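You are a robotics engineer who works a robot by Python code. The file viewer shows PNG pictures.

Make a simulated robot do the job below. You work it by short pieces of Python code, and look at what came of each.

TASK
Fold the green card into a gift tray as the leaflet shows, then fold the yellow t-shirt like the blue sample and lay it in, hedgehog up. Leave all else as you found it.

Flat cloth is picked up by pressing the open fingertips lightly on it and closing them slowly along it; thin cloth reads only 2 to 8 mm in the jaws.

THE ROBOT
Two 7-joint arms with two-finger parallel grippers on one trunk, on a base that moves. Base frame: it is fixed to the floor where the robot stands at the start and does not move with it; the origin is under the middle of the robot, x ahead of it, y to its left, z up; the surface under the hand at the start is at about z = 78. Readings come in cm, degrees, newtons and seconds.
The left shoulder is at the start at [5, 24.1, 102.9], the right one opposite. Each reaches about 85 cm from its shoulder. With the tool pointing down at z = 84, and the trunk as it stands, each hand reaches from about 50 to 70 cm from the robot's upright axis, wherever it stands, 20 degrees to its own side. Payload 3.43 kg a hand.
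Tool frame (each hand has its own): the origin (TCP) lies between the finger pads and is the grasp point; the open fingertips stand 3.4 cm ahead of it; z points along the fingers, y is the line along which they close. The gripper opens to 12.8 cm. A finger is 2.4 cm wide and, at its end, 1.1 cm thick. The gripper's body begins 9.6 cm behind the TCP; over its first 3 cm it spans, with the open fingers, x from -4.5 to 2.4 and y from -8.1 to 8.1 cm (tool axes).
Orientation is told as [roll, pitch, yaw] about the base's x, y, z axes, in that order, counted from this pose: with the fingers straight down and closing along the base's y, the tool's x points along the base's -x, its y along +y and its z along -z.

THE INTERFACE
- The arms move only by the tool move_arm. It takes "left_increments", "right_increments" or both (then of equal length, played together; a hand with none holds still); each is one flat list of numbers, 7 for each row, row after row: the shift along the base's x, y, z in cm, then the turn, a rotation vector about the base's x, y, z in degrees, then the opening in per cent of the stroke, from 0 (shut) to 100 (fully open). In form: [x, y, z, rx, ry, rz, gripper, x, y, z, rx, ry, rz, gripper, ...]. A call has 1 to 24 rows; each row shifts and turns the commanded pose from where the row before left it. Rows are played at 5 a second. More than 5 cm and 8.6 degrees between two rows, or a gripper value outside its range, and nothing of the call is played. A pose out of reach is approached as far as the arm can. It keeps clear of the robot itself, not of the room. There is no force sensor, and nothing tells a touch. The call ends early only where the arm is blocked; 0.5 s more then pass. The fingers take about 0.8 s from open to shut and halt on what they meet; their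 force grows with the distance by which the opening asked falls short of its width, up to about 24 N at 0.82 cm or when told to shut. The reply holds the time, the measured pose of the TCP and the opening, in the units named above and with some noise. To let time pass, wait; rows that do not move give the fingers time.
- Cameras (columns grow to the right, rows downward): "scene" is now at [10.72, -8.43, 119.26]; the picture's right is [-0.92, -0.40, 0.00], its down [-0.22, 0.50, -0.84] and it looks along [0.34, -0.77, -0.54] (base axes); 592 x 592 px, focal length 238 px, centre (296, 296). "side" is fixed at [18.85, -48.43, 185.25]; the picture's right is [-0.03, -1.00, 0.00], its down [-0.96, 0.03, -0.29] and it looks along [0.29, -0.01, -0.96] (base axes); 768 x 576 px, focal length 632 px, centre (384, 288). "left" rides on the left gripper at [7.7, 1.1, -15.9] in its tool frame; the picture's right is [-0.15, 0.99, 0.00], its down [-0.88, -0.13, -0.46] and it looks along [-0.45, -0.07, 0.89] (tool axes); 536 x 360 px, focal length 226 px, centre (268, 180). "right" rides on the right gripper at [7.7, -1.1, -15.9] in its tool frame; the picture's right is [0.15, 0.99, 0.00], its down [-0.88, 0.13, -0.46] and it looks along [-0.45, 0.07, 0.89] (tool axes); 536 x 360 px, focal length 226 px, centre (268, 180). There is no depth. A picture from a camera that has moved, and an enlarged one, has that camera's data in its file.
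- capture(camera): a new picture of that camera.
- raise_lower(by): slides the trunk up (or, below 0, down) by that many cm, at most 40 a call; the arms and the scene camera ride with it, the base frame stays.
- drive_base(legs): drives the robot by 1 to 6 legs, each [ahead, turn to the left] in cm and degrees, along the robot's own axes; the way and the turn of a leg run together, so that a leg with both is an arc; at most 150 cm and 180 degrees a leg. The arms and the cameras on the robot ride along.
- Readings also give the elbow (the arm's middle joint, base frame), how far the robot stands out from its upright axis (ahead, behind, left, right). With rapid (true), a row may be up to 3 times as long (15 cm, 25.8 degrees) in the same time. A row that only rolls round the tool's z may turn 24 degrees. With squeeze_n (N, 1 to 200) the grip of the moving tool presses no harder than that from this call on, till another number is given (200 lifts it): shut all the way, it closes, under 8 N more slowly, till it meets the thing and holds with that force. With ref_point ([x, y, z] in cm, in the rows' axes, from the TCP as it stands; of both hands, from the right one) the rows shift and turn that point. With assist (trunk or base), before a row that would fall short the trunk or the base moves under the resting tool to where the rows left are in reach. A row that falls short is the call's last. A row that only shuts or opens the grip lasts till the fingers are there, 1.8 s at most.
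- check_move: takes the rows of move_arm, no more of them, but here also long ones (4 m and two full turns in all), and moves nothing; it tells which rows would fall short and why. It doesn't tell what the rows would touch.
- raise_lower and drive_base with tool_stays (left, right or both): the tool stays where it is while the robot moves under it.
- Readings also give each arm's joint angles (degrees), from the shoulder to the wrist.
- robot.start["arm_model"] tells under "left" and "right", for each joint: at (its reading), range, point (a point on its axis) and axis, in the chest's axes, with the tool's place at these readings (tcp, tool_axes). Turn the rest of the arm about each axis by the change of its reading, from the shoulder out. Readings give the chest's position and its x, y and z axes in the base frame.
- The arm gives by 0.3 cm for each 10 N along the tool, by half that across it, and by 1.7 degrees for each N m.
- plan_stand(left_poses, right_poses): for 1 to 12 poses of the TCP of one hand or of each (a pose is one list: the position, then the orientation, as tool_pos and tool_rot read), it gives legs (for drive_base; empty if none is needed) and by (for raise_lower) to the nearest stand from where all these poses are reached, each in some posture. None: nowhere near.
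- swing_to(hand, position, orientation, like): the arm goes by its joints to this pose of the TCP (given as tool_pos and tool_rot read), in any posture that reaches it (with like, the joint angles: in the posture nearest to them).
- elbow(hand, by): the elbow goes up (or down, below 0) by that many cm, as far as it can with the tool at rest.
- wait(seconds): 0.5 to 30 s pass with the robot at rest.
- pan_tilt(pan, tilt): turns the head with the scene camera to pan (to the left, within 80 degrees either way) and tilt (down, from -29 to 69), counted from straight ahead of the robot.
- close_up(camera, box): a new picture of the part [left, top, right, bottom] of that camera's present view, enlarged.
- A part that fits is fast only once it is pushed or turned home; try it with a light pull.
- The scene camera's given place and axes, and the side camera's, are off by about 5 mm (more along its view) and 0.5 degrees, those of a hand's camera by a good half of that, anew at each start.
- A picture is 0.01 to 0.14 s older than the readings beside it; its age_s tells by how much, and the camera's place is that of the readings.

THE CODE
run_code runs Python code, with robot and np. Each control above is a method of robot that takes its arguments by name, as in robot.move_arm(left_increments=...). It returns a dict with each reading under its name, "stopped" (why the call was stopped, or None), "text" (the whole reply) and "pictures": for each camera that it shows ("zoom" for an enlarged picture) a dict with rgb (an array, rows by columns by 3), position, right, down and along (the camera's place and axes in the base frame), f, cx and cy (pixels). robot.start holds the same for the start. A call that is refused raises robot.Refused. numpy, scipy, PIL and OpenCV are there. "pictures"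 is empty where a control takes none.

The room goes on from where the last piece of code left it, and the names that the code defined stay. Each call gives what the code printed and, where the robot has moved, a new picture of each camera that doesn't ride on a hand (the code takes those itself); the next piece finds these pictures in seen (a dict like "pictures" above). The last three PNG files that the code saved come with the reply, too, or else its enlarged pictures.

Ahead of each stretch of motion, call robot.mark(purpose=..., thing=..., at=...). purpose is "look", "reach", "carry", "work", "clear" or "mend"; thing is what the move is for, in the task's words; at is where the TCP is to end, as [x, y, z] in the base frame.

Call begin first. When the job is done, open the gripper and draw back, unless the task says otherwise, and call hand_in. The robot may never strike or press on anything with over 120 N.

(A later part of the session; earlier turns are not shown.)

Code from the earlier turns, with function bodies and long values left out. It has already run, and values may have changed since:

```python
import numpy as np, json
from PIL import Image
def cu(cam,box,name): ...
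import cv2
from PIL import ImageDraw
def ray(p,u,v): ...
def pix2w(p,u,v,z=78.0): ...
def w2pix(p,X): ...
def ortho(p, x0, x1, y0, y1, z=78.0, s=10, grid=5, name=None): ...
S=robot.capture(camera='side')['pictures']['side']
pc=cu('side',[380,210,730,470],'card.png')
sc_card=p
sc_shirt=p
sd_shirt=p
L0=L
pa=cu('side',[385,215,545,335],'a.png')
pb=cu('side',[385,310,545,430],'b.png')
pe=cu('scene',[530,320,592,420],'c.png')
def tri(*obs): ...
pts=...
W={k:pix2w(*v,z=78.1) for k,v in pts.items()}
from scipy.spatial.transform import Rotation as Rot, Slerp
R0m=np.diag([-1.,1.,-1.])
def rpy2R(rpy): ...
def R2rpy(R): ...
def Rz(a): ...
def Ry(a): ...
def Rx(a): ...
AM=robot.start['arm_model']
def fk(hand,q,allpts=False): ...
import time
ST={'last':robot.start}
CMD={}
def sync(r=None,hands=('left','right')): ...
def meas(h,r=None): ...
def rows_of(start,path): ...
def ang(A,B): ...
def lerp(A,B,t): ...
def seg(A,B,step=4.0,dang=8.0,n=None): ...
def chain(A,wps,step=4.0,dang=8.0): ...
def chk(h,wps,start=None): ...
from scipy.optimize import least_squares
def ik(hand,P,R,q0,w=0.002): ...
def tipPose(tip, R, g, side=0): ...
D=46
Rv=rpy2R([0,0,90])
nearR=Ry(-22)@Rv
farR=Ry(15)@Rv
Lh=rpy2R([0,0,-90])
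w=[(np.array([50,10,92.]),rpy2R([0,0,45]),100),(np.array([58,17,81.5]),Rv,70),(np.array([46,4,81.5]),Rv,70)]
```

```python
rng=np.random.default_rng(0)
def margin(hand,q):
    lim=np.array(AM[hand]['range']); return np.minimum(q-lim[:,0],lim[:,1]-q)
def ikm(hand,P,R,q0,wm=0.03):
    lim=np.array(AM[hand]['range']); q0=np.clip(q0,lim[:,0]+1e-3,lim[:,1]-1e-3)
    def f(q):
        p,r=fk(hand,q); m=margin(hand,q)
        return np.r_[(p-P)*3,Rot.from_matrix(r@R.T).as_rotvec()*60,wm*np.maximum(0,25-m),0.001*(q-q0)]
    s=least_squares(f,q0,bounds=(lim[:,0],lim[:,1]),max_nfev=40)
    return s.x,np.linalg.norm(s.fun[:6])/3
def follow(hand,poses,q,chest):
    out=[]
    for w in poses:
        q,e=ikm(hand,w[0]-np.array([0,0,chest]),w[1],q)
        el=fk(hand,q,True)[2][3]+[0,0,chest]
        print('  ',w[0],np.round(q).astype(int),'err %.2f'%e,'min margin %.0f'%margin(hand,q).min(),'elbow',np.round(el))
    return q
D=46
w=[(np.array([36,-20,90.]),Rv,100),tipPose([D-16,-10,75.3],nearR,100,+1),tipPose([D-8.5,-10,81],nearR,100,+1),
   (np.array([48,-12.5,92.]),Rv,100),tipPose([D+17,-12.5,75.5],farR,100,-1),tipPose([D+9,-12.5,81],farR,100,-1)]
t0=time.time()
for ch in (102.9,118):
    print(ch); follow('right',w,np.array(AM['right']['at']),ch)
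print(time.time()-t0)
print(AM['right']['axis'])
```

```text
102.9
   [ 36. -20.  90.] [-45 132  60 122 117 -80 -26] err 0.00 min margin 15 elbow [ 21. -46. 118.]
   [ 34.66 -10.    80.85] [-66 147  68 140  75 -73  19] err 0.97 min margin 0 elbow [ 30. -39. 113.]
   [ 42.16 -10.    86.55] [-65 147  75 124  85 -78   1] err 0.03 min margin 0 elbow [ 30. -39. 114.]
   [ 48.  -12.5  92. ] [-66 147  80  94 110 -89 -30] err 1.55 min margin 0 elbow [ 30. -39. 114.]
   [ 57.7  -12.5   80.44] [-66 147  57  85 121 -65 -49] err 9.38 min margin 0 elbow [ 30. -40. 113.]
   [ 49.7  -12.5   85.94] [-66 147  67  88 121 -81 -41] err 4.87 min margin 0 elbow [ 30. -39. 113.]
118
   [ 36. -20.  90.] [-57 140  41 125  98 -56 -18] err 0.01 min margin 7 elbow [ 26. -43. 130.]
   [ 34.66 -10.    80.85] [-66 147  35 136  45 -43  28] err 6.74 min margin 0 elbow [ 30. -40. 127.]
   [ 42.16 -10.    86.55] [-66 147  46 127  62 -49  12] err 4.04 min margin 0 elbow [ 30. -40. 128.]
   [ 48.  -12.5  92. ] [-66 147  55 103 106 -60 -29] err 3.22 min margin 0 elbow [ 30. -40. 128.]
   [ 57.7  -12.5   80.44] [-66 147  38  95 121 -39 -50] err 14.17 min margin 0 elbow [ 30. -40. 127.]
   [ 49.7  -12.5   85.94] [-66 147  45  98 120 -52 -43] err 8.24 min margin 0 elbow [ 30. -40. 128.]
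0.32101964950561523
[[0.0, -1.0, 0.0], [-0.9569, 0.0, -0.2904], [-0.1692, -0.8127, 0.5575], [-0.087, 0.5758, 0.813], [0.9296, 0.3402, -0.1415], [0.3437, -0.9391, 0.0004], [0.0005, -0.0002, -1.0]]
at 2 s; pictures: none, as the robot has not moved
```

```python
def allsol(hand,P,R,chest,n=25):
    lim=np.array(AM[hand]['range']); sols=[]
    for i in range(n):
        q,e=ikm(hand,P-np.array([0,0,chest]),R,lim[:,0]+rng.random(7)*(lim[:,1]-lim[:,0]))
        if e<0.05:
            key=(q[1]>90,q[5]>0,q[6]>0,q[2]>0)
            sols.append((key,margin(hand,q).min(),q))
    best={}
    for k,m,q in sols:
        if k not in best or m>best[k][0]: best[k]=(m,q)
    for k,(m,q) in best.items(): print('   ',np.round(q).astype(int),'margin %.0f'%m,'elbow',np.round(fk(hand,q,True)[2][3]+[0,0,chest]))
    return [q for m,q in best.values()]
for ch in (102.9,113):
    print(ch)
    s=allsol('right',w[3][0],w[3][1],ch)
    for q in s:
        if q[1]<90: print(' follow'); follow('right',w,q,ch)
```

```text
102.9
    [ 129   23 -122   89  -54   79  142] margin 25 elbow [ 28. -35. 120.]
    [ 116   28 -103   89  112  -90  -32] margin 25 elbow [ 31. -37. 115.]
 follow
   [ 36. -20.  90.] [ 138   46 -124  122  -61   78  153] err 0.00 min margin 19 elbow [ 21. -45. 119.]
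   [ 34.66 -10.    80.85] [ 169  -23 -147  138  -43    5  172] err 1.28 min margin 0 elbow [ 12. -11. 130.]
   [ 42.16 -10.    86.55] [ 155    4 -147  124  -61   30  169] err 0.02 min margin 0 elbow [ 19. -25. 130.]
   [ 48.  -12.5  92. ] [ 129   23 -122   89  -54   79  142] err 0.00 min margin 25 elbow [ 28. -35. 120.]
   [ 57.7  -12.5   80.44] [  98    1 -123   30  -51   96  114] err 0.00 min margin 19 elbow [ 36. -23. 106.]
   [ 49.7  -12.5   85.94] [ 114   16 -122   69  -49   89  132] err 0.00 min margin 25 elbow [ 33. -31. 114.]
 follow
   [ 36. -20.  90.] [ 121   52 -103  122  112  -89  -22] err 0.00 min margin 22 elbow [ 23. -47. 113.]
   [ 34.66 -10.    80.85] [ 108   31 -106  139   73  -81   20] err 0.01 min margin 5 elbow [ 31. -38. 111.]
   [ 42.16 -10.    86.55] [ 112   34 -101  124   83  -81    1] err 0.00 min margin 20 elbow [ 30. -40. 113.]
   [ 48.  -12.5  92. ] [ 116   28 -103   89  113  -90  -32] err 0.00 min margin 25 elbow [ 31. -37. 115.]
   [ 57.7  -12.5   80.44] [  99    1 -123   30  129  -96  -66] err 0.00 min margin 19 elbow [ 36. -23. 106.]
   [ 49.7  -12.5   85.94] [ 114   16 -122   69  131  -89  -48] err 0.00 min margin 25 elbow [ 33. -31. 114.]
113
    [ 117   25 -122   94  -66   70  148] margin 24 elbow [ 31. -36. 125.]
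    [ 114   26 -119   94  112  -72  -31] margin 28 elbow [ 31. -36. 124.]
 follow
   [ 36. -20.  90.] [ 121   48 -124  126  -79   70  160] err 0.01 min margin 12 elbow [ 24. -46. 123.]
   [ 34.66 -10.    80.85] [  38   29  -66  135 -152  111  168] err 0.02 min margin 4 elbow [ 23. -38.  91.]
   [ 42.16 -10.    86.55] [  54   29  -62  124 -136  109  164] err 0.01 min margin 6 elbow [ 28. -37.  97.]
   [ 48.  -12.5  92. ] [ 99  31 -97  94 -83  87 153] err 0.01 min margin 19 elbow [ 32. -38. 117.]
   [ 57.7  -12.5   80.44] [  84   -1 -110   21  -68   91  111] err 0.02 min margin 19 elbow [ 36. -21. 109.]
   [ 49.7  -12.5   85.94] [ 101   18 -118   70  -60   82  134] err 0.00 min margin 29 elbow [ 35. -32. 118.]
 follow
   [ 36. -20.  90.] [ 119   49 -122  126  100  -72  -20] err 0.00 min margin 18 elbow [ 25. -46. 123.]
   [ 34.66 -10.    80.85] [  96   26 -120  135   53  -76   27] err 0.00 min margin 9 elbow [ 33. -36. 115.]
   [ 42.16 -10.    86.55] [ 101   31 -111  124   66  -74    8] err 0.00 min margin 20 elbow [ 32. -39. 118.]
   [ 48.  -12.5  92. ] [ 99  30 -98  94  98 -86 -28] err 0.00 min margin 29 elbow [ 32. -38. 117.]
   [ 57.7  -12.5   80.44] [  84   -1 -110   21  112  -91  -69] err 0.02 min margin 19 elbow [ 36. -22. 109.]
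   [ 49.7  -12.5   85.94] [  96   20 -110   70  113  -86  -44] err 0.00 min margin 29 elbow [ 35. -33. 116.]
at 2 s; pictures: none, as the robot has not moved
```

```python
HT=-14.5
eu=Rz(HT)@np.array([1.,0,0]); ev=Rz(HT)@np.array([0,1.,0]); ez=np.array([0,0,1.])
C0=np.array([42.7,-78.7,0])
C1=C0-12.3*eu-13.1*ev
Stand=C1-45.5*eu
def legs_to(target,heading,back=False):
    x,y,h=ST['last']['robot x, y, heading']
    d=np.array(target[:2])-[x,y]; a=np.degrees(np.arctan2(d[1],d[0])); L=np.linalg.norm(d)
    if back: a+=180; L=-L
    wrap=lambda t:(t+180)%360-180
    return [[0,float(wrap(a-h))],[float(L),0],[0,float(wrap(heading-a))]]
def show(r):
    ST['last']=r
    print('t',r['time'],'stopped',r['stopped'],'base',r['robot x, y, heading'],'chest z',r['chest position'][2])
    for h in ('left','right'):
        print(' ',h,r[h+'_tool_pos'],r[h+'_tool_rot'],'w',r[h+'_gripper_width'],'cmd-meas',CMD[h][0]-np.array(r[h+'_tool_pos']),'dang %.1f'%ang(CMD[h][1],rpy2R(r[h+'_tool_rot'])),np.round(r[h+'_joint angles']).astype(int))
lg=legs_to(Stand,HT); print(Stand,lg)
robot.mark(purpose='reach',thing='green card',at=[float(v) for v in Stand+44*eu-2*ev+91.5*ez])
r=robot.drive_base(legs=lg); sync(r); show(r)
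r=robot.pan_tilt(pan=-5,tilt=50); sync(r); show(r)
```

```text
[-16.54 -76.91   0.  ] [[0, -102.24537081618277], [78.46710378314057, 0], [0, 87.64537081618278]]
t 13.9 stopped None base [-18.28, -75.52, -18.0] chest z 102.87
  left [22.93, -91.39, 91.45] [-0.1, 0.0, -17.8] w 12.79 cmd-meas [0. 0. 0.] dang 0.0 [  98    6  -77   82  -84  104 -103]
  right [-1.95, -123.93, 93.8] [0.0, 0.0, -17.8] w 12.79 cmd-meas [0. 0. 0.] dang 0.0 [ 17 126  -9 121 125 -82  20]
t 15.1 stopped None base [-18.28, -75.52, -18.1] chest z 102.88
  left [22.91, -91.44, 91.46] [0.0, 0.0, -17.9] w 12.79 cmd-meas [0. 0. 0.] dang 0.0 [  98    6  -77   82  -84  104 -103]
  right [-2.01, -123.95, 93.8] [0.0, 0.0, -17.8] w 12.79 cmd-meas [0. 0. 0.] dang 0.0 [ 17 126  -9 121 125 -82  20]
at 15 s; pictures: scene, side
```

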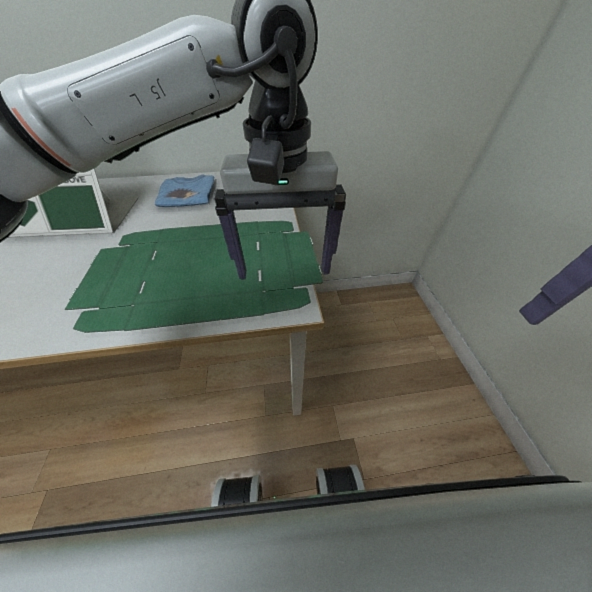

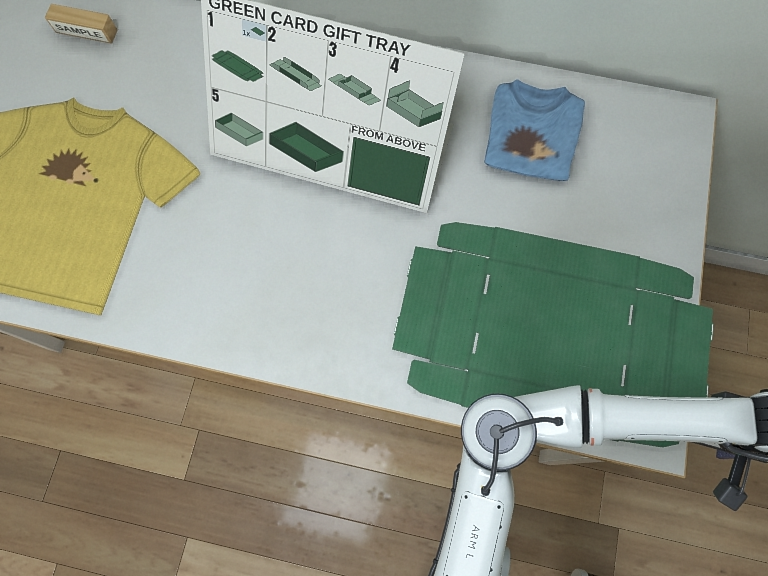

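```python
def cap(c): return robot.capture(camera=c)['pictures'][c]
S1=seen['side']; sc2=seen['scene']
L1=cap('left')
pL=cu('left',[150,20,536,280],'a.png')
pS=cu('scene',[200,200,350,350],'b.png')
pS2=cu('scene',[55,200,205,350],'c.png')
```

```text
at 15 s; pictures: a.png, b.png, c.png
```

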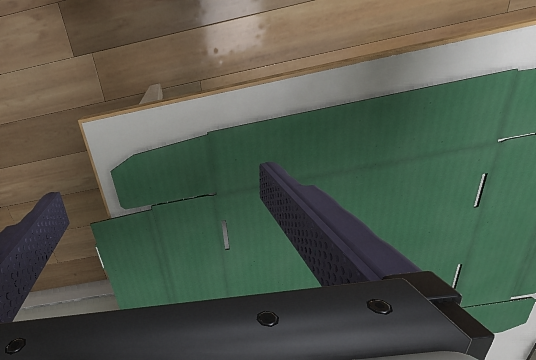

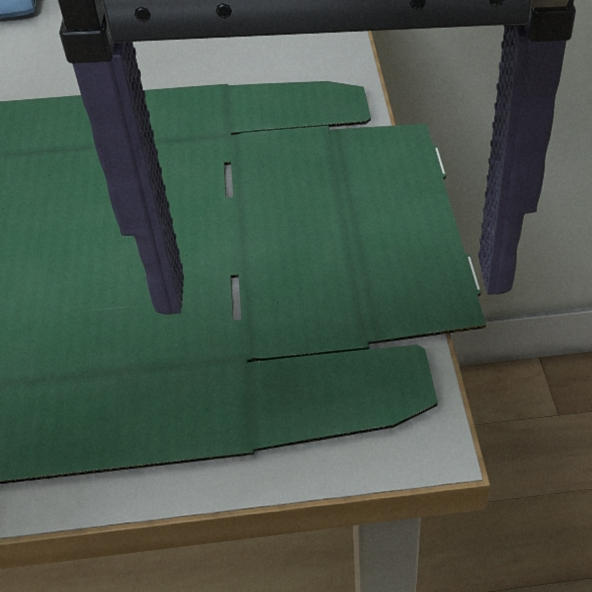

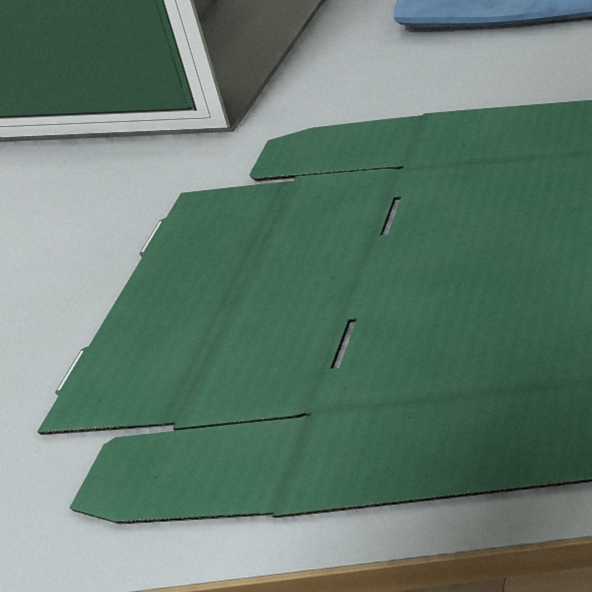

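```python
obs={'side':[(pc,178,433),(pc,524,511),(pc,711,459),(S,686,477)],
'left':[(pL,517,69.5),(pL,207,132),(pL,91,224),(pL,79.5,121)],
'scene':[(pS2,274,515),(pS,254,452),(pS,485,325),(pS,489,485)]}
for z in (77.4,77.8,78.2):
    print(z)
    for k,o in obs.items():
        P=[pix2w(*x,z=z) for x in o]; print('  ',k,[p[:2] for p in P],'len %.2f %.2f'%(np.linalg.norm(P[0]-P[1]),np.linalg.norm(P[0]-P[2])))
for i in range(4): print(tri(*[obs[k][i] for k in obs]))
```

```text
77.4
   side [array([ 30.04, -61.8 ]), array([ 23.37, -87.57]), array([  26.76, -102.39]), array([ 17.41, -97.76])] len 26.62 40.73
   left [array([ 29.99, -60.99]), array([ 23.02, -87.05]), array([  26.47, -102.09]), array([ 16.87, -97.24])] len 26.97 41.24
   scene [array([ 30.75, -60.04]), array([ 23.9 , -85.99]), array([  27.27, -100.96]), array([ 17.43, -96.17])] len 26.84 41.07
77.8
   side [array([ 30.  , -61.75]), array([ 23.35, -87.42]), array([  26.73, -102.19]), array([ 17.42, -97.57])] len 26.52 40.57
   left [array([ 29.8 , -61.35]), array([ 22.92, -87.06]), array([  26.33, -101.9 ]), array([ 16.86, -97.12])] len 26.61 40.69
   scene [array([ 30.39, -60.25]), array([ 23.61, -85.94]), array([  26.95, -100.76]), array([ 17.21, -96.02])] len 26.57 40.65
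78.2
   side [array([ 29.96, -61.7 ]), array([ 23.34, -87.27]), array([  26.7 , -101.99]), array([ 17.42, -97.39])] len 26.42 40.42
   left [array([ 29.62, -61.71]), array([ 22.83, -87.07]), array([  26.19, -101.71]), array([ 16.85, -96.99])] len 26.25 40.14
   scene [array([ 30.03, -60.46]), array([ 23.33, -85.89]), array([  26.63, -100.56]), array([ 16.98, -95.87])] len 26.29 40.24
(array([ 29.74, -61.33,  78.4 ]), [0.39018375059285443, 0.42858280359267964, 0.6822864179691694])
(array([ 23.05, -86.67,  78.6 ]), [0.5059829528223991, 0.517689688016128, 0.825221047125234])
(array([  26.45, -101.29,   78.47]), [0.5502234507152866, 0.4662728713517822, 0.7973548433178403])
(array([ 17.13, -96.72,  78.27]), [0.6545288691931866, 0.3723520095076692, 0.8219071214538506])
at 15 s; pictures: none, as the robot has not moved
```

```python
HT=-14.5; T0=np.array([16.87,-97.1,0.]); RT=Rz(HT)
def T(u,v,z): return T0+RT@np.array([u,v,z])
def Ti(P): return RT.T@(np.asarray(P,float)-T0)
def TR(yaw=0,fwd=0,left=0):
    # tool down, yawed; fingers leaning forward (+u) by fwd, to the left (+v) by left
    return RT@Rx(left)@Ry(-fwd)@Rz(yaw)@R0m
def play(L=None,R=None,quiet=False,**kw):
    n=max(len(L or []),len(R or [])); r=None
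    paths={}
    for h,p in (('left',L),('right',R)):
        if p: paths[h]=list(p)+[p[-1]]*(n-len(p))
    k=int(np.ceil(n/24)); size=int(np.ceil(n/k))
    for i in range(0,n,size):
        a={h+'_increments':rows_of(CMD[h],p[i:i+size]) for h,p in paths.items()}
        r=robot.move_arm(**a,**kw)
        for h,p in paths.items(): CMD[h]=p[i:i+size][-1]
        ST['last']=r
        if r['stopped']:
            print('STOPPED',r['stopped']); print(r['text']); break
    if not quiet: show2(r)
    return r
def show2(r):
    ST['last']=r
    print('t',r['time'],'stopped',r['stopped'],'base',r['robot x, y, heading'],'chest z',r['chest position'][2])
    for h in ('left','right'):
        P,Rm=meas(h,r)
        print(' ',h,'uvz',Ti(P),'rot',R2rpy(RT.T@Rm),'w',r[h+'_gripper_width'],'cmd-meas',RT.T@(CMD[h][0]-P),'dang %.1f'%ang(CMD[h][1],Rm),np.round(r[h+'_joint angles']).astype(int))
def mark(purpose,thing,P): robot.mark(purpose=purpose,thing=thing,at=[float(x) for x in P])
def spline(A,wps,step=3.5,dang=7.5,round_=3.0):
    # polyline with rounded corners, resampled evenly
    W=[A]+[w[:3] for w in wps]; dense=[A]
    for i in range(1,len(W)):
        a,b=W[i-1],W[i]; Lab=np.linalg.norm(b[0]-a[0])+1e-9
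        if i<len(W)-1:
            c=W[i+1]; Lbc=np.linalg.norm(c[0]-b[0])+1e-9
            p0=lerp(a,b,1-min(0.5,round_/Lab)); p2=lerp(b,c,min(0.5,round_/Lbc))
            dense+=seg(dense[-1],p0,0.2,0.5)
            dense+=[lerp(lerp(p0,b,t),lerp(b,p2,t),t) for t in np.linspace(0,1,21)[1:]]
        else: dense+=seg(dense[-1],b,0.2,0.5)
    cost=np.r_[0,np.cumsum([max(np.linalg.norm(q[0]-p[0])/step,ang(p[1],q[1])/dang,1e-6) for p,q in zip(dense,dense[1:])])]
    n=max(1,int(np.ceil(cost[-1]))); out=[]
    for c in np.linspace(0,cost[-1],n+1)[1:]:
        j=min(np.searchsorted(cost,c),len(dense)-1); t=(c-cost[j-1])/(cost[j]-cost[j-1]); out.append(lerp(dense[j-1],dense[j],min(t,1)))
    return out
print(Ti(C0+[-0.4,0.35,0]),Ti(CMD['left'][0]),Ti(list(ST['last']['robot x, y, heading'][:2])+[0]))
w=[(T(19.5,30.5,86),TR(),60),(T(19.5,30.5,82.4),TR(),60)]
pl=spline(CMD['left'],w); pl+=seg(pl[-1],(T(19.5,30.5,81.2),TR(),60),0.5)
print(chk('left',pl))
mark('reach','green card',pl[-1][0])
r=play(L=pl)
```

```text
[19.93 24.52  0.  ] [ 4.43  6.99 91.46] [-39.43  12.09   0.  ]
every row is in reach
t 18.1 stopped None base [-18.28, -75.52, -18.1] chest z 102.84
  left uvz [19.57 30.49 81.7 ] rot [ 0.  -0.2 -0.2] w 7.73 cmd-meas [-0.07  0.01 -0.5 ] dang 0.3 [  90   31  -85   68  -92   94 -140]
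  right uvz [-11.61 -30.74  93.79] rot [ 0.  -0.1 -3.3] w 12.79 cmd-meas [0.06 0.02 0.01] dang 0.1 [ 17 126  -9 121 125 -82  20]
at 18 s; pictures: scene, side
```

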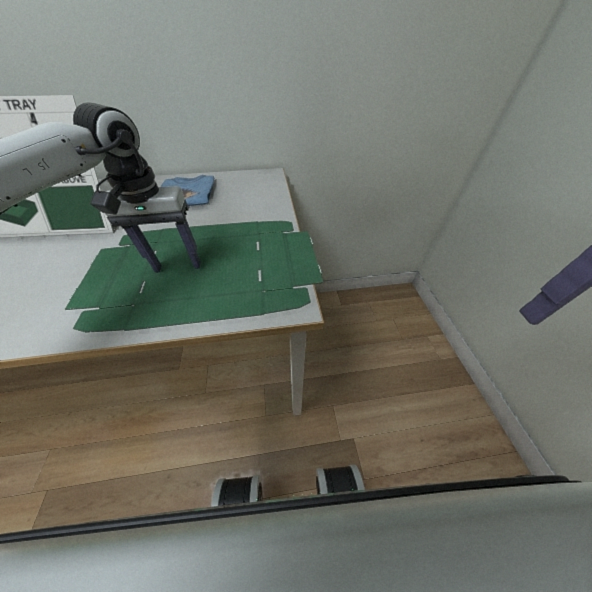

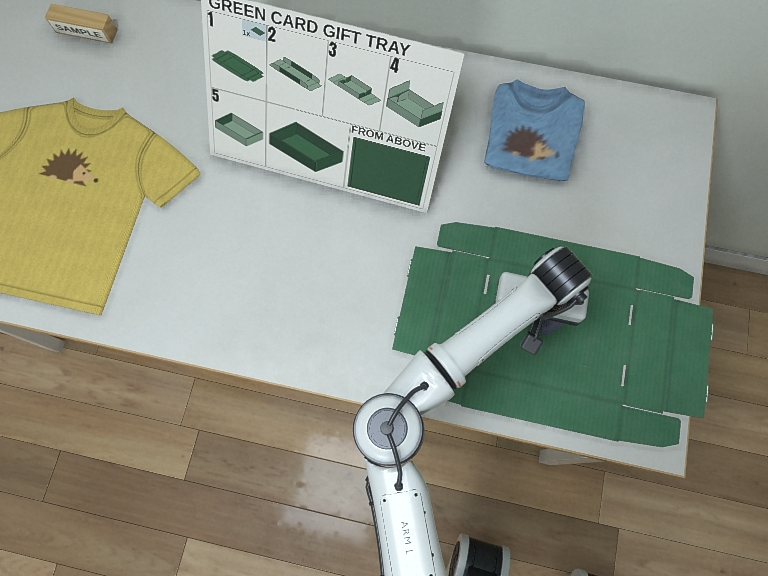

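```python
ZC=78.3; ZT=78.05
a=(T(19.4,30.3,81.42),TR(),60)
pl=[a]+seg(a,(T(12.1,17.0,81.42),TR(),60),1.5)
mark('work','green card',pl[-1][0])
r=play(L=pl)
def tortho(p,u0,u1,v0,v1,z=78.3,s=18,grid=5,name=None):
    us=np.arange(u1,u0,-1/s); vs=np.arange(v1,v0,-1/s)
    U,V=np.meshgrid(us,vs,indexing='ij')
    P=np.stack([U,V,np.full_like(U,z)],-1)@RT.T+T0
    uv=w2pix(p,P).astype(np.float32)
    im=cv2.remap(np.ascontiguousarray(p['rgb']),uv[...,0],uv[...,1],cv2.INTER_CUBIC)
    I=Image.fromarray(im); Dr=ImageDraw.Draw(I,'RGBA')
    if grid:
        for x in np.arange(np.ceil(u0/grid)*grid,u1,grid):
            Dr.line([(0,(u1-x)*s),(I.width,(u1-x)*s)],fill=(255,0,0,70)); Dr.text((2,(u1-x)*s),'%g'%x,fill=(255,0,0,255))
        for y in np.arange(np.ceil(v0/grid)*grid,v1,grid):
            Dr.line([((v1-y)*s,0),((v1-y)*s,I.height)],fill=(255,0,0,70)); Dr.text(((v1-y)*s,2),'%g'%y,fill=(255,0,0,255))
    if name: I.save(name)
    return I
def zoomat(cam,P,rad,name=None,base=None):
    base=base or cap(cam)
    c=w2pix(base,P); d=(np.array(P)-base['position'])@base['along']; h=rad*base['f']/d
    H,Wd=base['rgb'].shape[:2]; hw=h*Wd/H
    box=[int(max(0,c[0]-hw)),int(max(0,c[1]-h)),int(min(Wd,c[0]+hw)),int(min(H,c[1]+h))]
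    p=robot.close_up(camera=cam,box=box)['pictures']['zoom']
    if name: Image.fromarray(p['rgb']).save(name)
    return p
p=zoomat('scene',T(12,11,78),36); tortho(p,-8,34,-20,42,name='a.png')
```

```text
t 20.9 stopped None base [-18.28, -75.52, -18.1] chest z 102.83
  left uvz [12.1  17.12 81.71] rot [ 0.  -0.3 -0.1] w 7.68 cmd-meas [ 0.   -0.12 -0.29] dang 0.3 [  89   21  -85   82  -92   95 -116]
  right uvz [-11.58 -30.73  93.81] rot [ 0.  -0.1 -3.3] w 12.79 cmd-meas [ 0.03  0.01 -0.01] dang 0.1 [ 17 126  -9 121 125 -82  20]
at 21 s; pictures: scene, side, a.png
```

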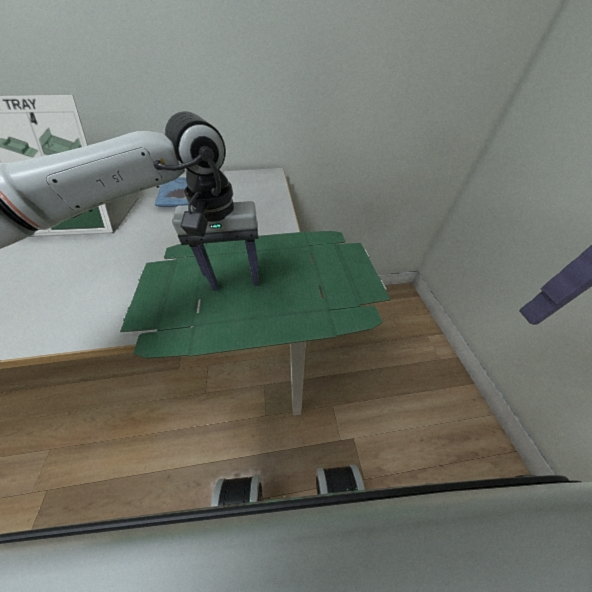

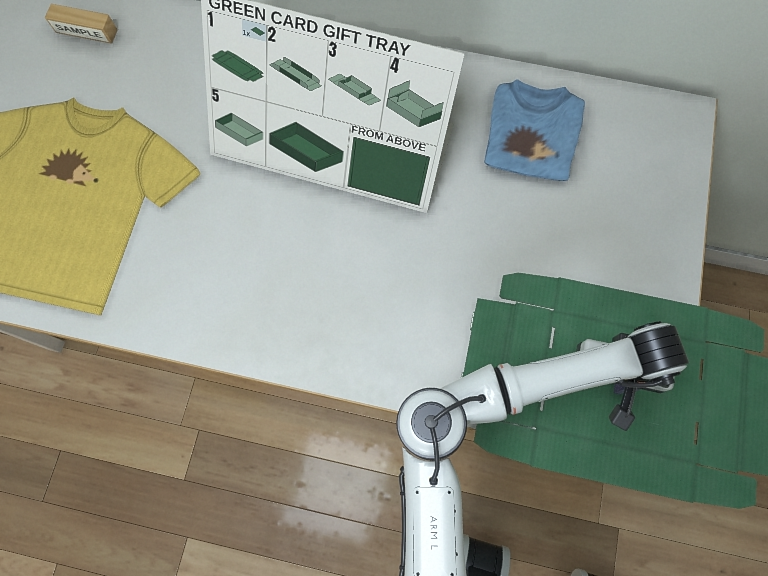

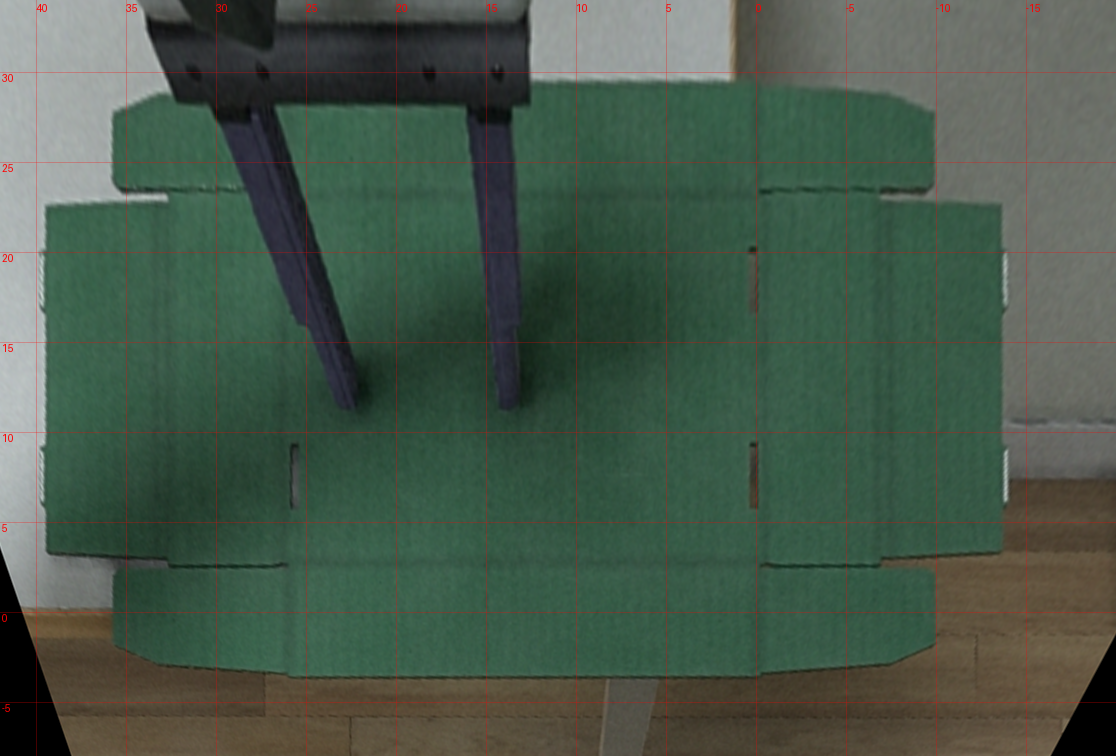

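```python
def to_chest(P,R,r=None):
    r=r or ST['last']; A=np.array(r['chest axes']).T; c=np.array(r['chest position'])
    h=r['robot x, y, heading'][2]
    return A.T@(P-c),A.T@R
print(ST['last']['chest axes'],ST['last']['chest position'])
nearR=TR(90,fwd=25)
pre=(T(-4,-6,92),TR(80,fwd=15),100)
Pc,Rc=to_chest(*pre[:2]); qg,e=ikm('right',Pc,Rc,np.array([116,34,-103,120,95,-85,0.])); print(qg,e)
q0=np.array(ST['last']['right_joint angles'])
for t in np.linspace(0,1,11):
    P,Rm,pts_,_=fk('right',q0+(qg-q0)*t,True); print(P+[0,0,102.9],Rm[:,2],pts_[3]+[0,0,102.9])
p=cap('left'); tortho(p,-8,34,-20,42,name='a.png'); Image.fromarray(p['rgb']).save('b.png')
```

```text
[[0.9516, -0.3072, 0.0005], [0.3072, 0.9516, 0.0001], [-0.0005, 0.0001, 1.0]] [-18.35, -75.82, 102.83]
[122.07  47.07 -97.31 130.55 102.41 -85.68  -0.92] 0.0037843042393856563
[ 30.31 -40.79  93.85] [ 0.  0. -1.] [  1.69 -49.5  120.5 ]
[ 30.23 -40.35  92.24] [ 0.05  0.12 -0.99] [  0.27 -51.84 116.1 ]
[ 30.88 -38.58  90.65] [ 0.09  0.22 -0.97] [  0.43 -53.57 111.65]
[ 32.04 -35.7   89.48] [ 0.1   0.32 -0.94] [  2.09 -54.68 107.66]
[ 33.36 -32.07  88.95] [ 0.11  0.38 -0.92] [  4.99 -55.14 104.58]
[ 34.52 -28.06  89.01] [ 0.1   0.41 -0.91] [  8.77 -54.95 102.78]
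[ 35.31 -24.1   89.5 ] [ 0.08  0.41 -0.91] [ 12.96 -54.14 102.46]
[ 35.7  -20.58  90.16] [ 0.09  0.36 -0.93] [ 17.06 -52.74 103.68]
[ 35.84 -17.84  90.8 ] [ 0.11  0.28 -0.95] [ 20.56 -50.78 106.31]
[ 35.99 -16.15  91.38] [ 0.17  0.16 -0.97] [ 23.07 -48.34 110.1 ]
[ 36.41 -15.66  92.05] [ 0.26  0.02 -0.97] [ 24.25 -45.46 114.67]
at 21 s; pictures: a.png, b.png
```

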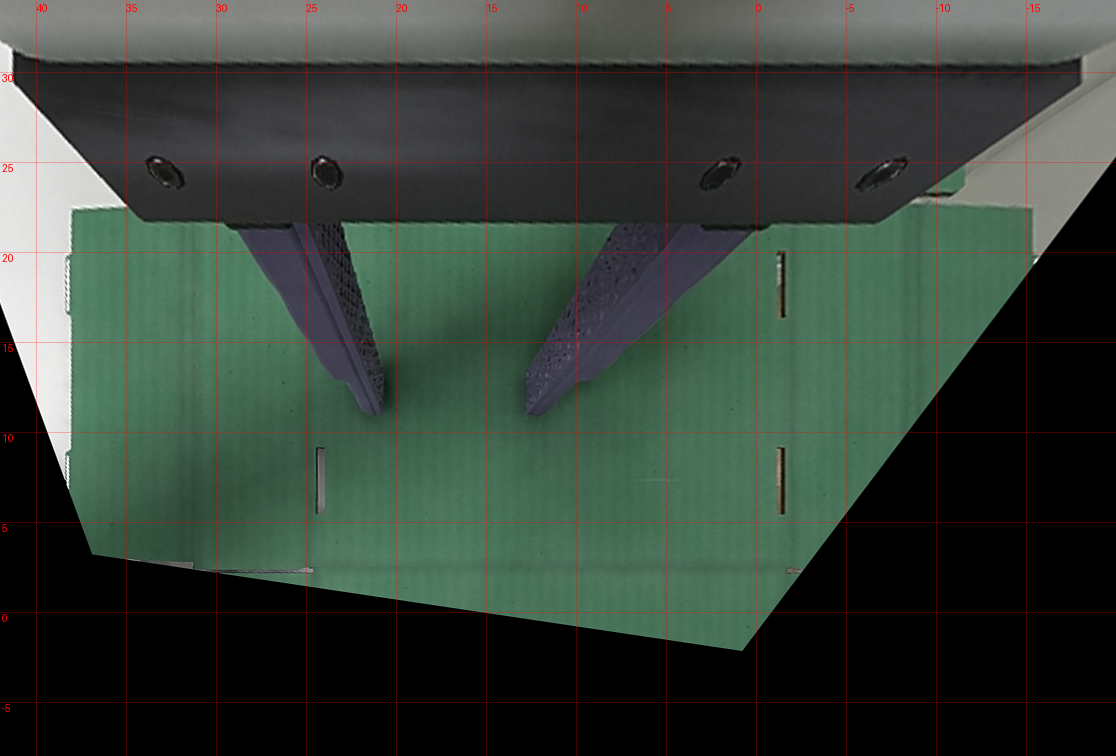

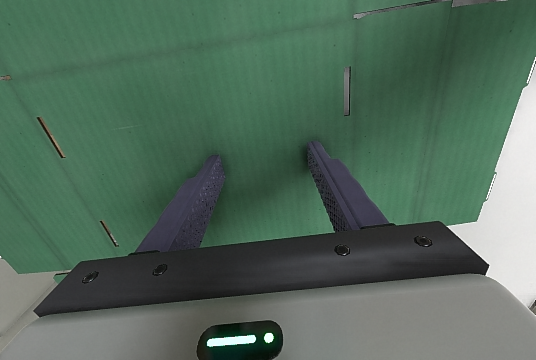

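```python
CU,CV=12.75,11.8
def tipT(u,v,z,R,g,side=0): return tipPose(T(u,v,z),R,g,side)
uh=CU-10.35; vR=0.8
start=tipT(uh-6.15-0.3+3.0*np.tan(np.radians(25)),vR,ZT-3.0,nearR,100,+1)
mark('reach','green card, near long wall',start[0])
r=robot.swing_to(hand='right',position=[float(x) for x in pre[0]],orientation=[float(x) for x in R2rpy(pre[1])],like=[float(x) for x in qg])
CMD['right']=pre; show2(r)
pr=spline(CMD['right'],[tipT(-6.0,vR,80,nearR,100,+1),start],step=2.5)
print(chk('right',pr))
def wall_path(uh,sgn,v,R,side,tilt,th_list,gap=0.3,depth=3.0,rw=6.15):
    # sgn=+1: wall folds toward +u. pad carries the edge, later the tip pushes the outer face
    out=[]; t=np.radians(tilt)
    for th in th_list:
        a=np.radians(th)
        if th<=90-tilt:
            d=depth-(depth-2.0)*th/(90-tilt); g=gap*(1-th/(90-tilt))
            s=-rw*np.cos(a)-g+d*np.sin(t); z=ZT+rw*np.sin(a)-d*np.cos(t)
        else:
            rr=rw-2.0; s=-rr*np.cos(a); z=ZT+rr*np.sin(a)
        out.append(tipT(uh+sgn*s,v,z,R,100,side))
    return out
pw=wall_path(uh,1,vR,nearR,+1,25,np.arange(8,109,10))
print(chk('right',pr+pw))
```

```text
t 24.9 stopped None base [-18.28, -75.52, -18.1] chest z 102.9
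  left uvz [12.03 17.06 81.7 ] rot [ 0.  -0.1 -0.2] w 7.68 cmd-meas [ 0.07 -0.06 -0.28] dang 0.2 [  90   21  -86   82  -91   94 -116]
  right uvz [-4.04 -6.04 92.07] rot [-14.8  -2.6  80.5] w 12.79 cmd-meas [ 0.04  0.04 -0.07] dang 0.2 [118  48 -93 131 101 -88  -1]
every row is in reach
every row is in reach
at 25 s; pictures: scene, side
```

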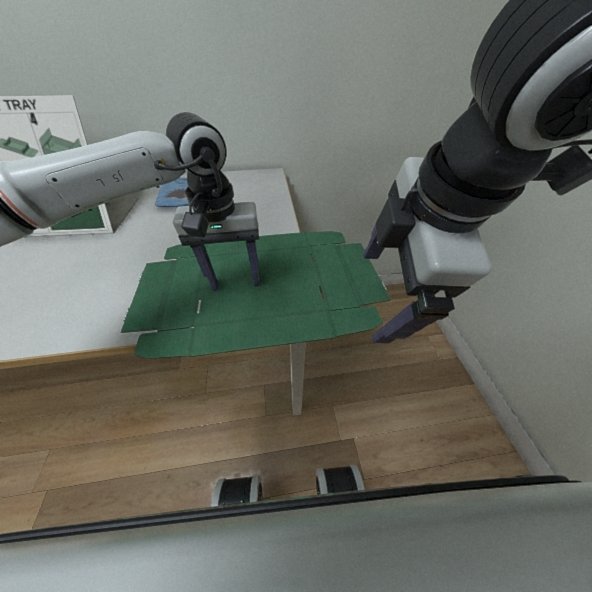

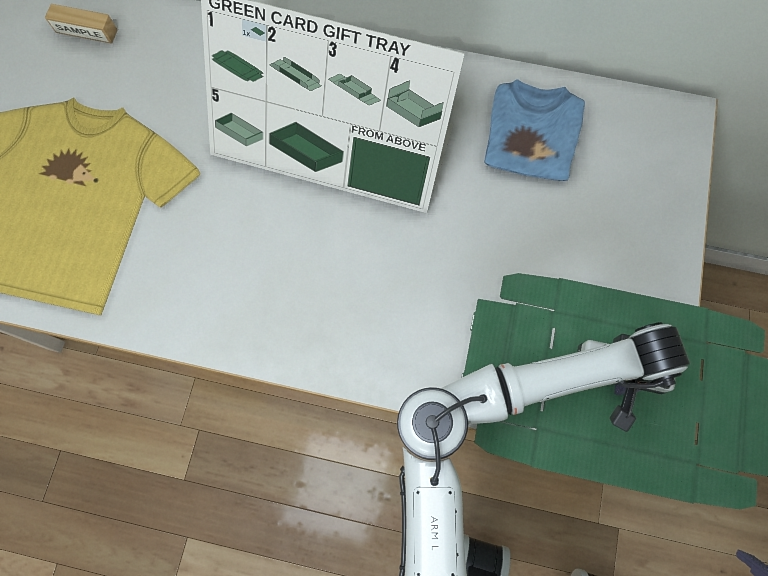

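```python
r=play(R=pr,quiet=True)
mark('work','green card, near long wall',pw[-1][0])
r=play(R=pw[:5])
p=cap('right'); Image.fromarray(p['rgb']).resize((1072,720),Image.LANCZOS).save('a.png')
p=zoomat('scene',T(8,8,80),26,'b.png')
```

```text
t 28.3 stopped None base [-18.28, -75.52, -18.1] chest z 102.81
  left uvz [12.24 17.12 81.85] rot [-0.4 -0.5  0.1] w 7.7 cmd-meas [-0.14 -0.12 -0.43] dang 0.6 [  90   22  -86   82  -91   94 -116]
  right uvz [ 3.23  0.71 86.17] rot [-24.6   0.4  90.5] w 12.79 cmd-meas [0.29 0.09 0.19] dang 0.8 [ 111   32 -101  123   80  -79   -1]
at 28 s; pictures: scene, side, a.png, b.png
```

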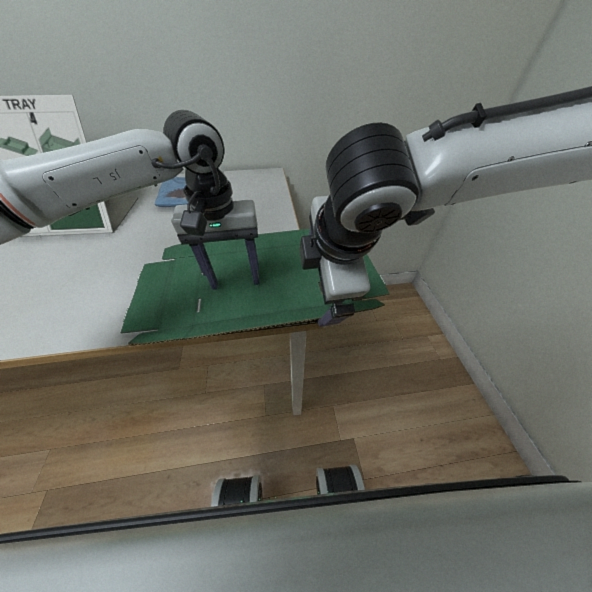

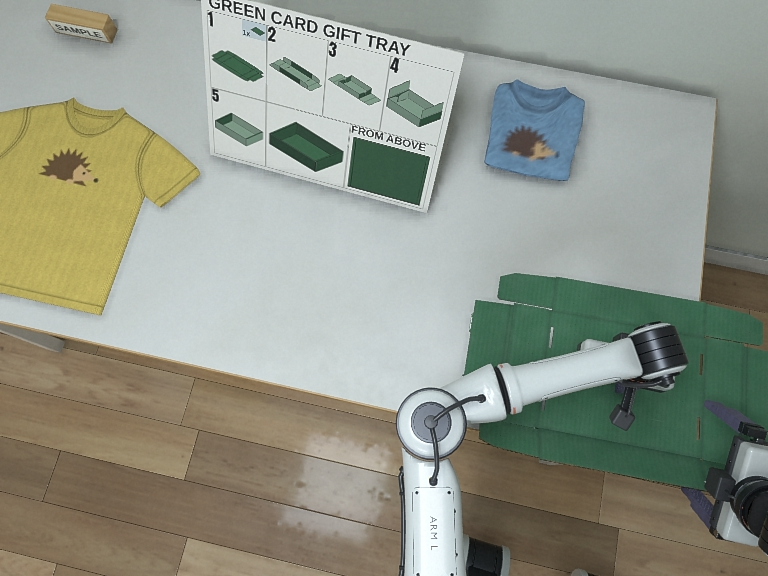

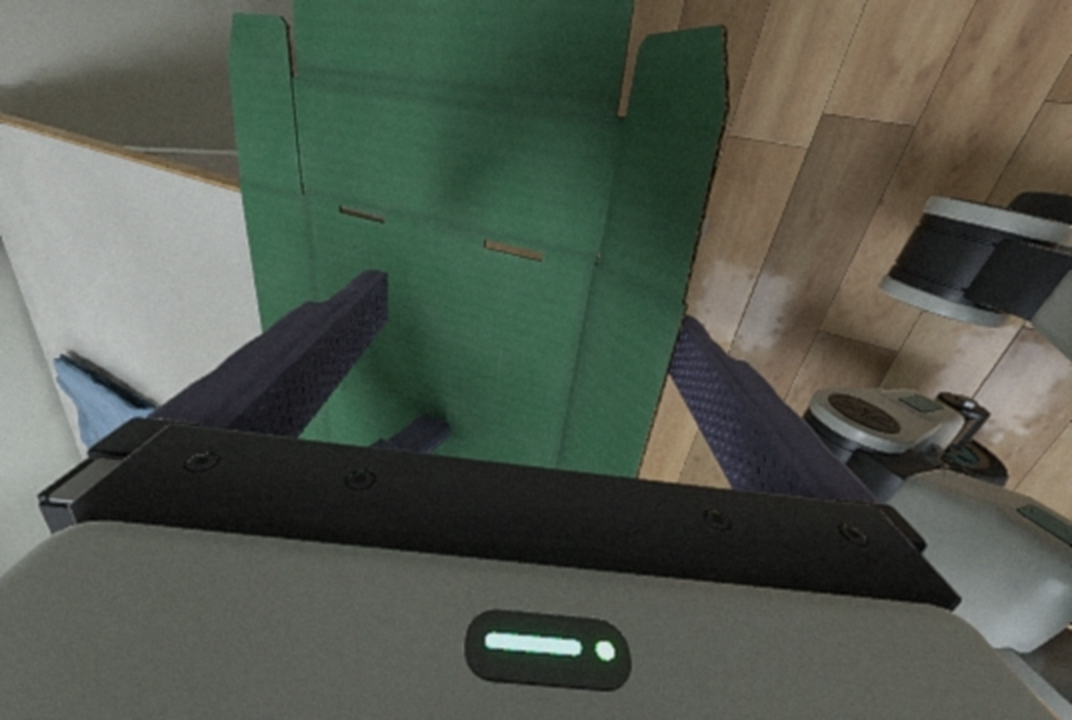

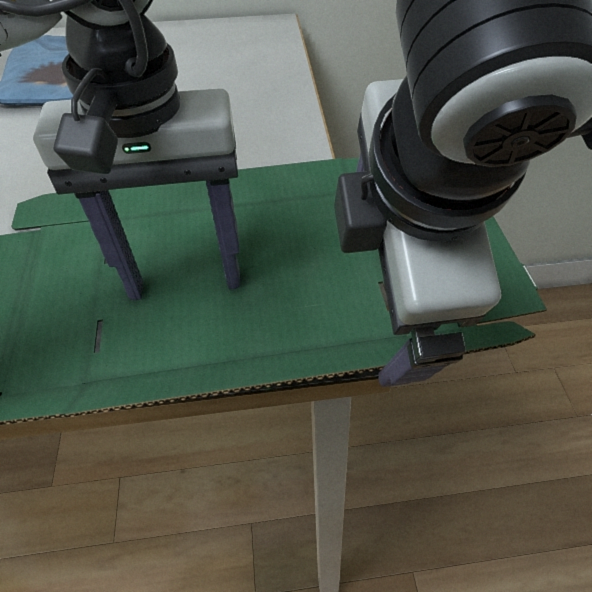

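```python
I=tortho(pc,1,40,-4,54,z=78.3,s=20,grid=2,name='a.png')
pR=cap('right'); pLf=cap('left')
Image.fromarray(pLf['rgb']).resize((1072,720),Image.LANCZOS).save('b.png')
sd=cu('side',[455,260,768,510],'c.png')
```

```text
at 28 s; pictures: a.png, b.png, c.png
```

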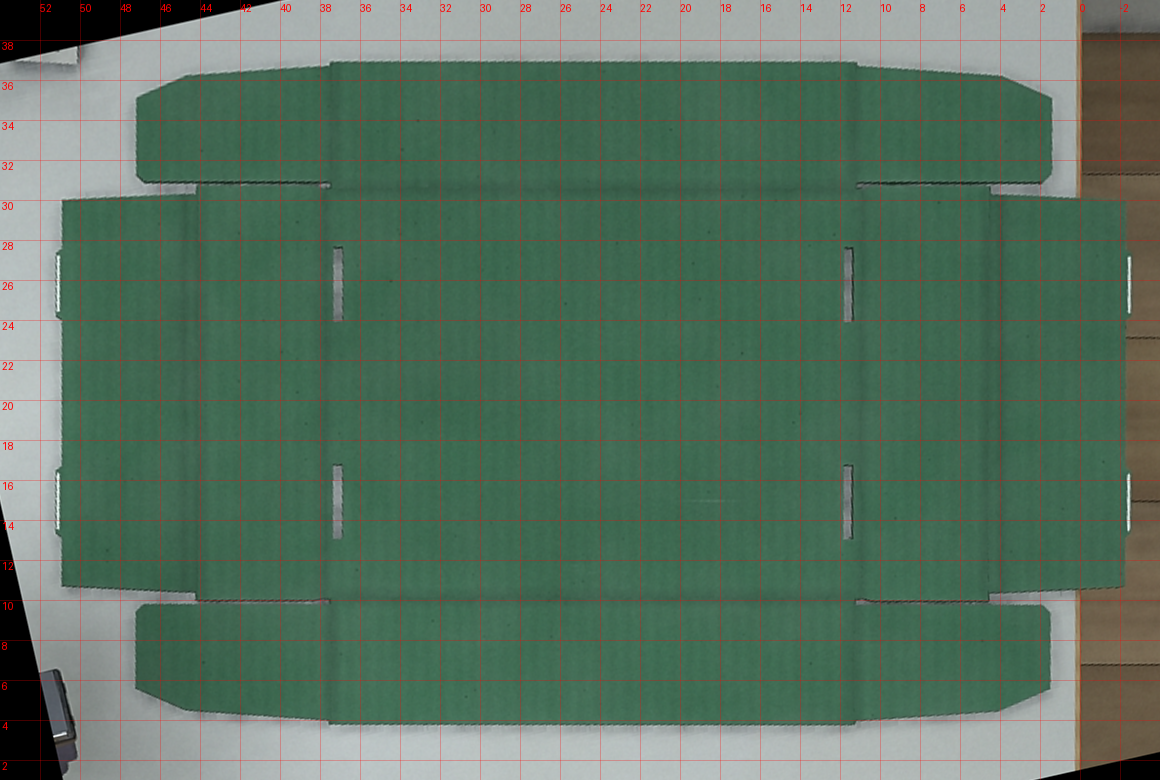

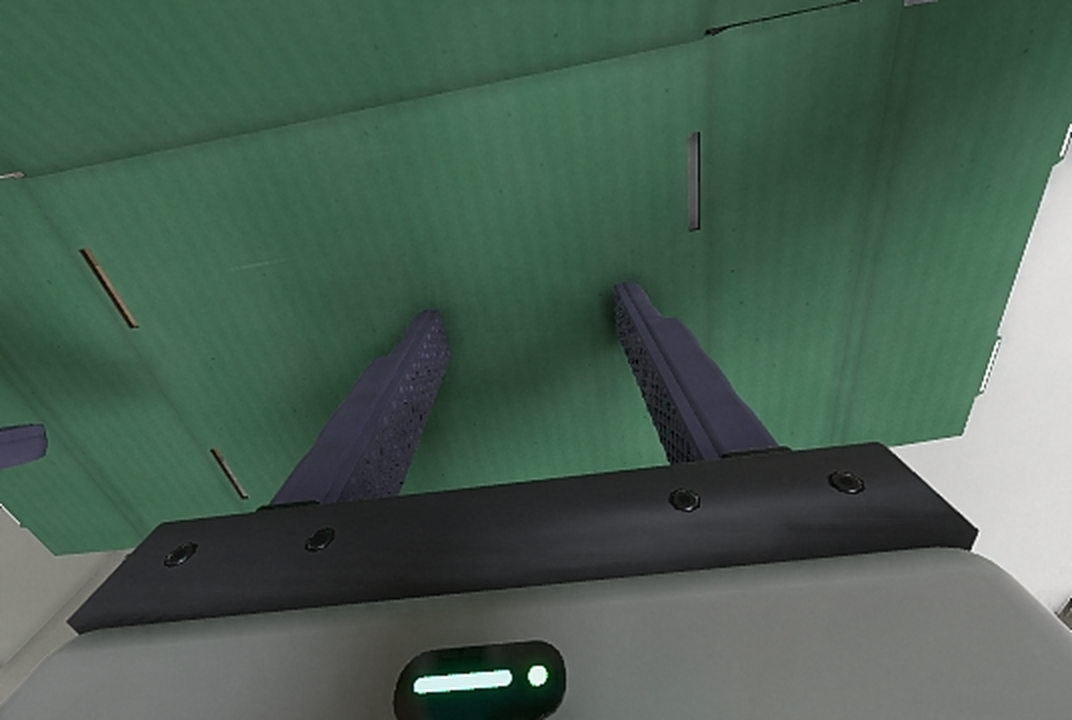

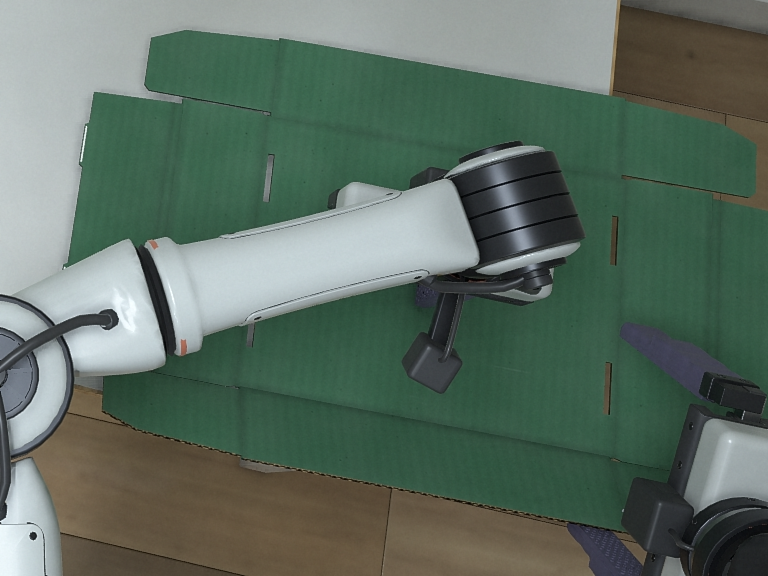

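```python
HA,HB=10.3,13.4; TH=0.25
def hinge(P,p0,axis,deg):
    return (Rot.from_rotvec(np.array(axis,float)*np.radians(deg)).apply(np.asarray(P,float)-p0))+p0
def cardpt(s,panel,a,b,h=0.0):
    # flat coordinates a,b on the inside face (h=0); h=-TH is the outside face
    P=np.array([a,b,h],float); sa=1 if a>0 else -1; sb=1 if b>0 else -1
    A='F' if sa>0 else 'N'; B='L' if sb>0 else 'R'; hz=-TH/2
    if panel=='ear': P=hinge(P,np.array([0,sb*13.17,hz]),[sb,0,0],s.get('e'+A+B,0))
    if panel in('ear','wall'): P=hinge(P,np.array([sa*HA,0,hz]),[0,-sa,0],s.get('w'+A,0))
    if panel=='inner': P=hinge(P,np.array([0,sb*20.5,hz]),[sb,0,0],s.get('i'+B,0)/2)
    if panel in('inner','strip'): P=hinge(P,np.array([0,sb*19.85,hz]),[sb,0,0],s.get('i'+B,0)/2)
    if panel in('inner','strip','outer'): P=hinge(P,np.array([0,sb*HB,hz]),[sb,0,0],s.get('o'+B,0))
    P=Rz(s.get('yaw',0))@Rx(s.get('rx',0))@Ry(s.get('ry',0))@P
    return T(s['u']+P[0],s['v']+P[1],s.get('z',ZC)+P[2])
def outlines():
    O=[('base',[(HA,HB),(HA,-HB),(-HA,-HB),(-HA,HB)])]
    for sa in(1,-1):
        O.append(('wall',[(sa*HA,13.17),(sa*16.55,13.17),(sa*16.55,-13.17),(sa*HA,-13.17)]))
        for sb in(1,-1):
            O.append(('ear',[(sa*x,sb*y) for x,y in[(10.55,13.17),(16.35,13.17),(15.85,20.4),(14.75,22.87),(10.9,22.87),(10.55,22.5)]]))
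            O.append(('base',[(sa*x,sb*y) for x,y in[(3.6,12.55),(7.3,12.55),(7.3,13),(3.6,13)]]))
            O.append(('inner',[(sa*x,sb*y) for x,y in[(3.7,26.6),(7.1,26.6),(7.0,26.95),(3.8,26.95)]]))
    for sb in(1,-1):
        O.append(('outer',[(10.35,sb*HB),(10.35,sb*19.85),(-10.35,sb*19.85),(-10.35,sb*HB)]))
        O.append(('inner',[(9.95,sb*20.5),(9.65,sb*26.6),(-9.65,sb*26.6),(-9.95,sb*20.5)]))
    return O
def overlay(p,s,name,k=2,extra=None):
    I=Image.fromarray(p['rgb']); I=I.resize((int(I.width*k),int(I.height*k)),Image.LANCZOS); Dr=ImageDraw.Draw(I,'RGBA')
    for pan,poly in outlines():
        Pw=np.array([cardpt(s,pan,a,b) for a,b in poly+poly[:1]])
        if ((Pw-p['position'])@p['along']).min()<1: continue
        Dr.line([tuple(x) for x in w2pix(p,Pw)*k],fill=(255,60,60,170),width=1)
    for X in (extra or []):
        x,y=w2pix(p,X)*k; Dr.ellipse([x-3,y-3,x+3,y+3],outline=(255,255,0,255))
    I.save(name)
def fit(s,keys,obs,verbose=True):
    def f(x):
        t=dict(s); t.update(zip(keys,x))
        return np.concatenate([(w2pix(o[0],cardpt(t,*o[3]))-[o[1],o[2]])/o[0]['f']*np.linalg.norm(cardpt(t,*o[3])-o[0]['position']) for o in obs])
    r=least_squares(f,[s.get(k,ZC if k=='z' else 0) for k in keys]); t=dict(s); t.update(zip(keys,r.x))
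    if verbose: print({k:round(float(t[k]),2) for k in keys},'res cm',np.round(np.linalg.norm(r.fun.reshape(-1,2),axis=1),2))
    return t
cs={'u':CU,'v':CV}
ob=[(pLf,x/2,y/2,q) for x,y,q in[(695,132,('base',-7.3,12.78)),(694,230,('base',-3.6,12.78)),(85,250,('base',-7.3,-12.78)),(133,326,('base',-3.6,-12.78)),(214,450,('base',3.6,-12.78)),(243,497,('base',7.3,-12.78)),(963,433,('inner',9.65,26.6)),(57,554,('inner',9.65,-26.6))]]
c1=fit(cs,['u','v','z','yaw','rx','ry'],ob)
ob2=[(sd,x,y,q) for x,y,q in[(279,39,('wall',16.55,13.17)),(624,99,('wall',16.55,-13.17)),(270,155,('base',7.3,12.78)),(615,216,('base',7.3,-12.78)),(607,414,('base',-7.3,-12.78)),(95,93,('inner',9.65,26.6)),(241,456,('wall',-16.55,13.17)),(103,411,('ear',-14.75,22.87))]]
c2=fit(dict(c1,wN=40),['u','v','yaw','wN'],ob2)
ob3=[(pR,x/2,y/2,q) for x,y,q in[(340,209,('base',7.3,-12.78)),(383,219,('base',3.6,-12.78)),(485,244,('base',-3.6,-12.78)),(542,257,('base',-7.3,-12.78)),(232,16,('ear',14.75,-22.87)),(723,27,('ear',-14.75,-22.87)),(622,115,('outer',-10.35,-19.85))]]
c3=fit(dict(c1,wN=40),['u','v','z','yaw','wN'],ob3)
overlay(pR,c3,'a.png')
```

```text
{'u': 13.22, 'v': 11.56, 'z': 78.49, 'yaw': 1.78, 'rx': -0.23, 'ry': 0.48} res cm [0.09 0.05 0.14 0.11 0.13 0.22 0.1  0.03]
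{'u': 13.72, 'v': 11.64, 'yaw': 1.99, 'wN': 35.45} res cm [0.04 0.04 0.08 0.04 0.06 0.15 0.17 0.07]
{'u': 13.47, 'v': 12.14, 'z': 78.45, 'yaw': 2.2, 'wN': 30.98} res cm [0.12 0.08 0.13 0.03 0.15 0.1  0.06]
at 28 s; pictures: a.png
```

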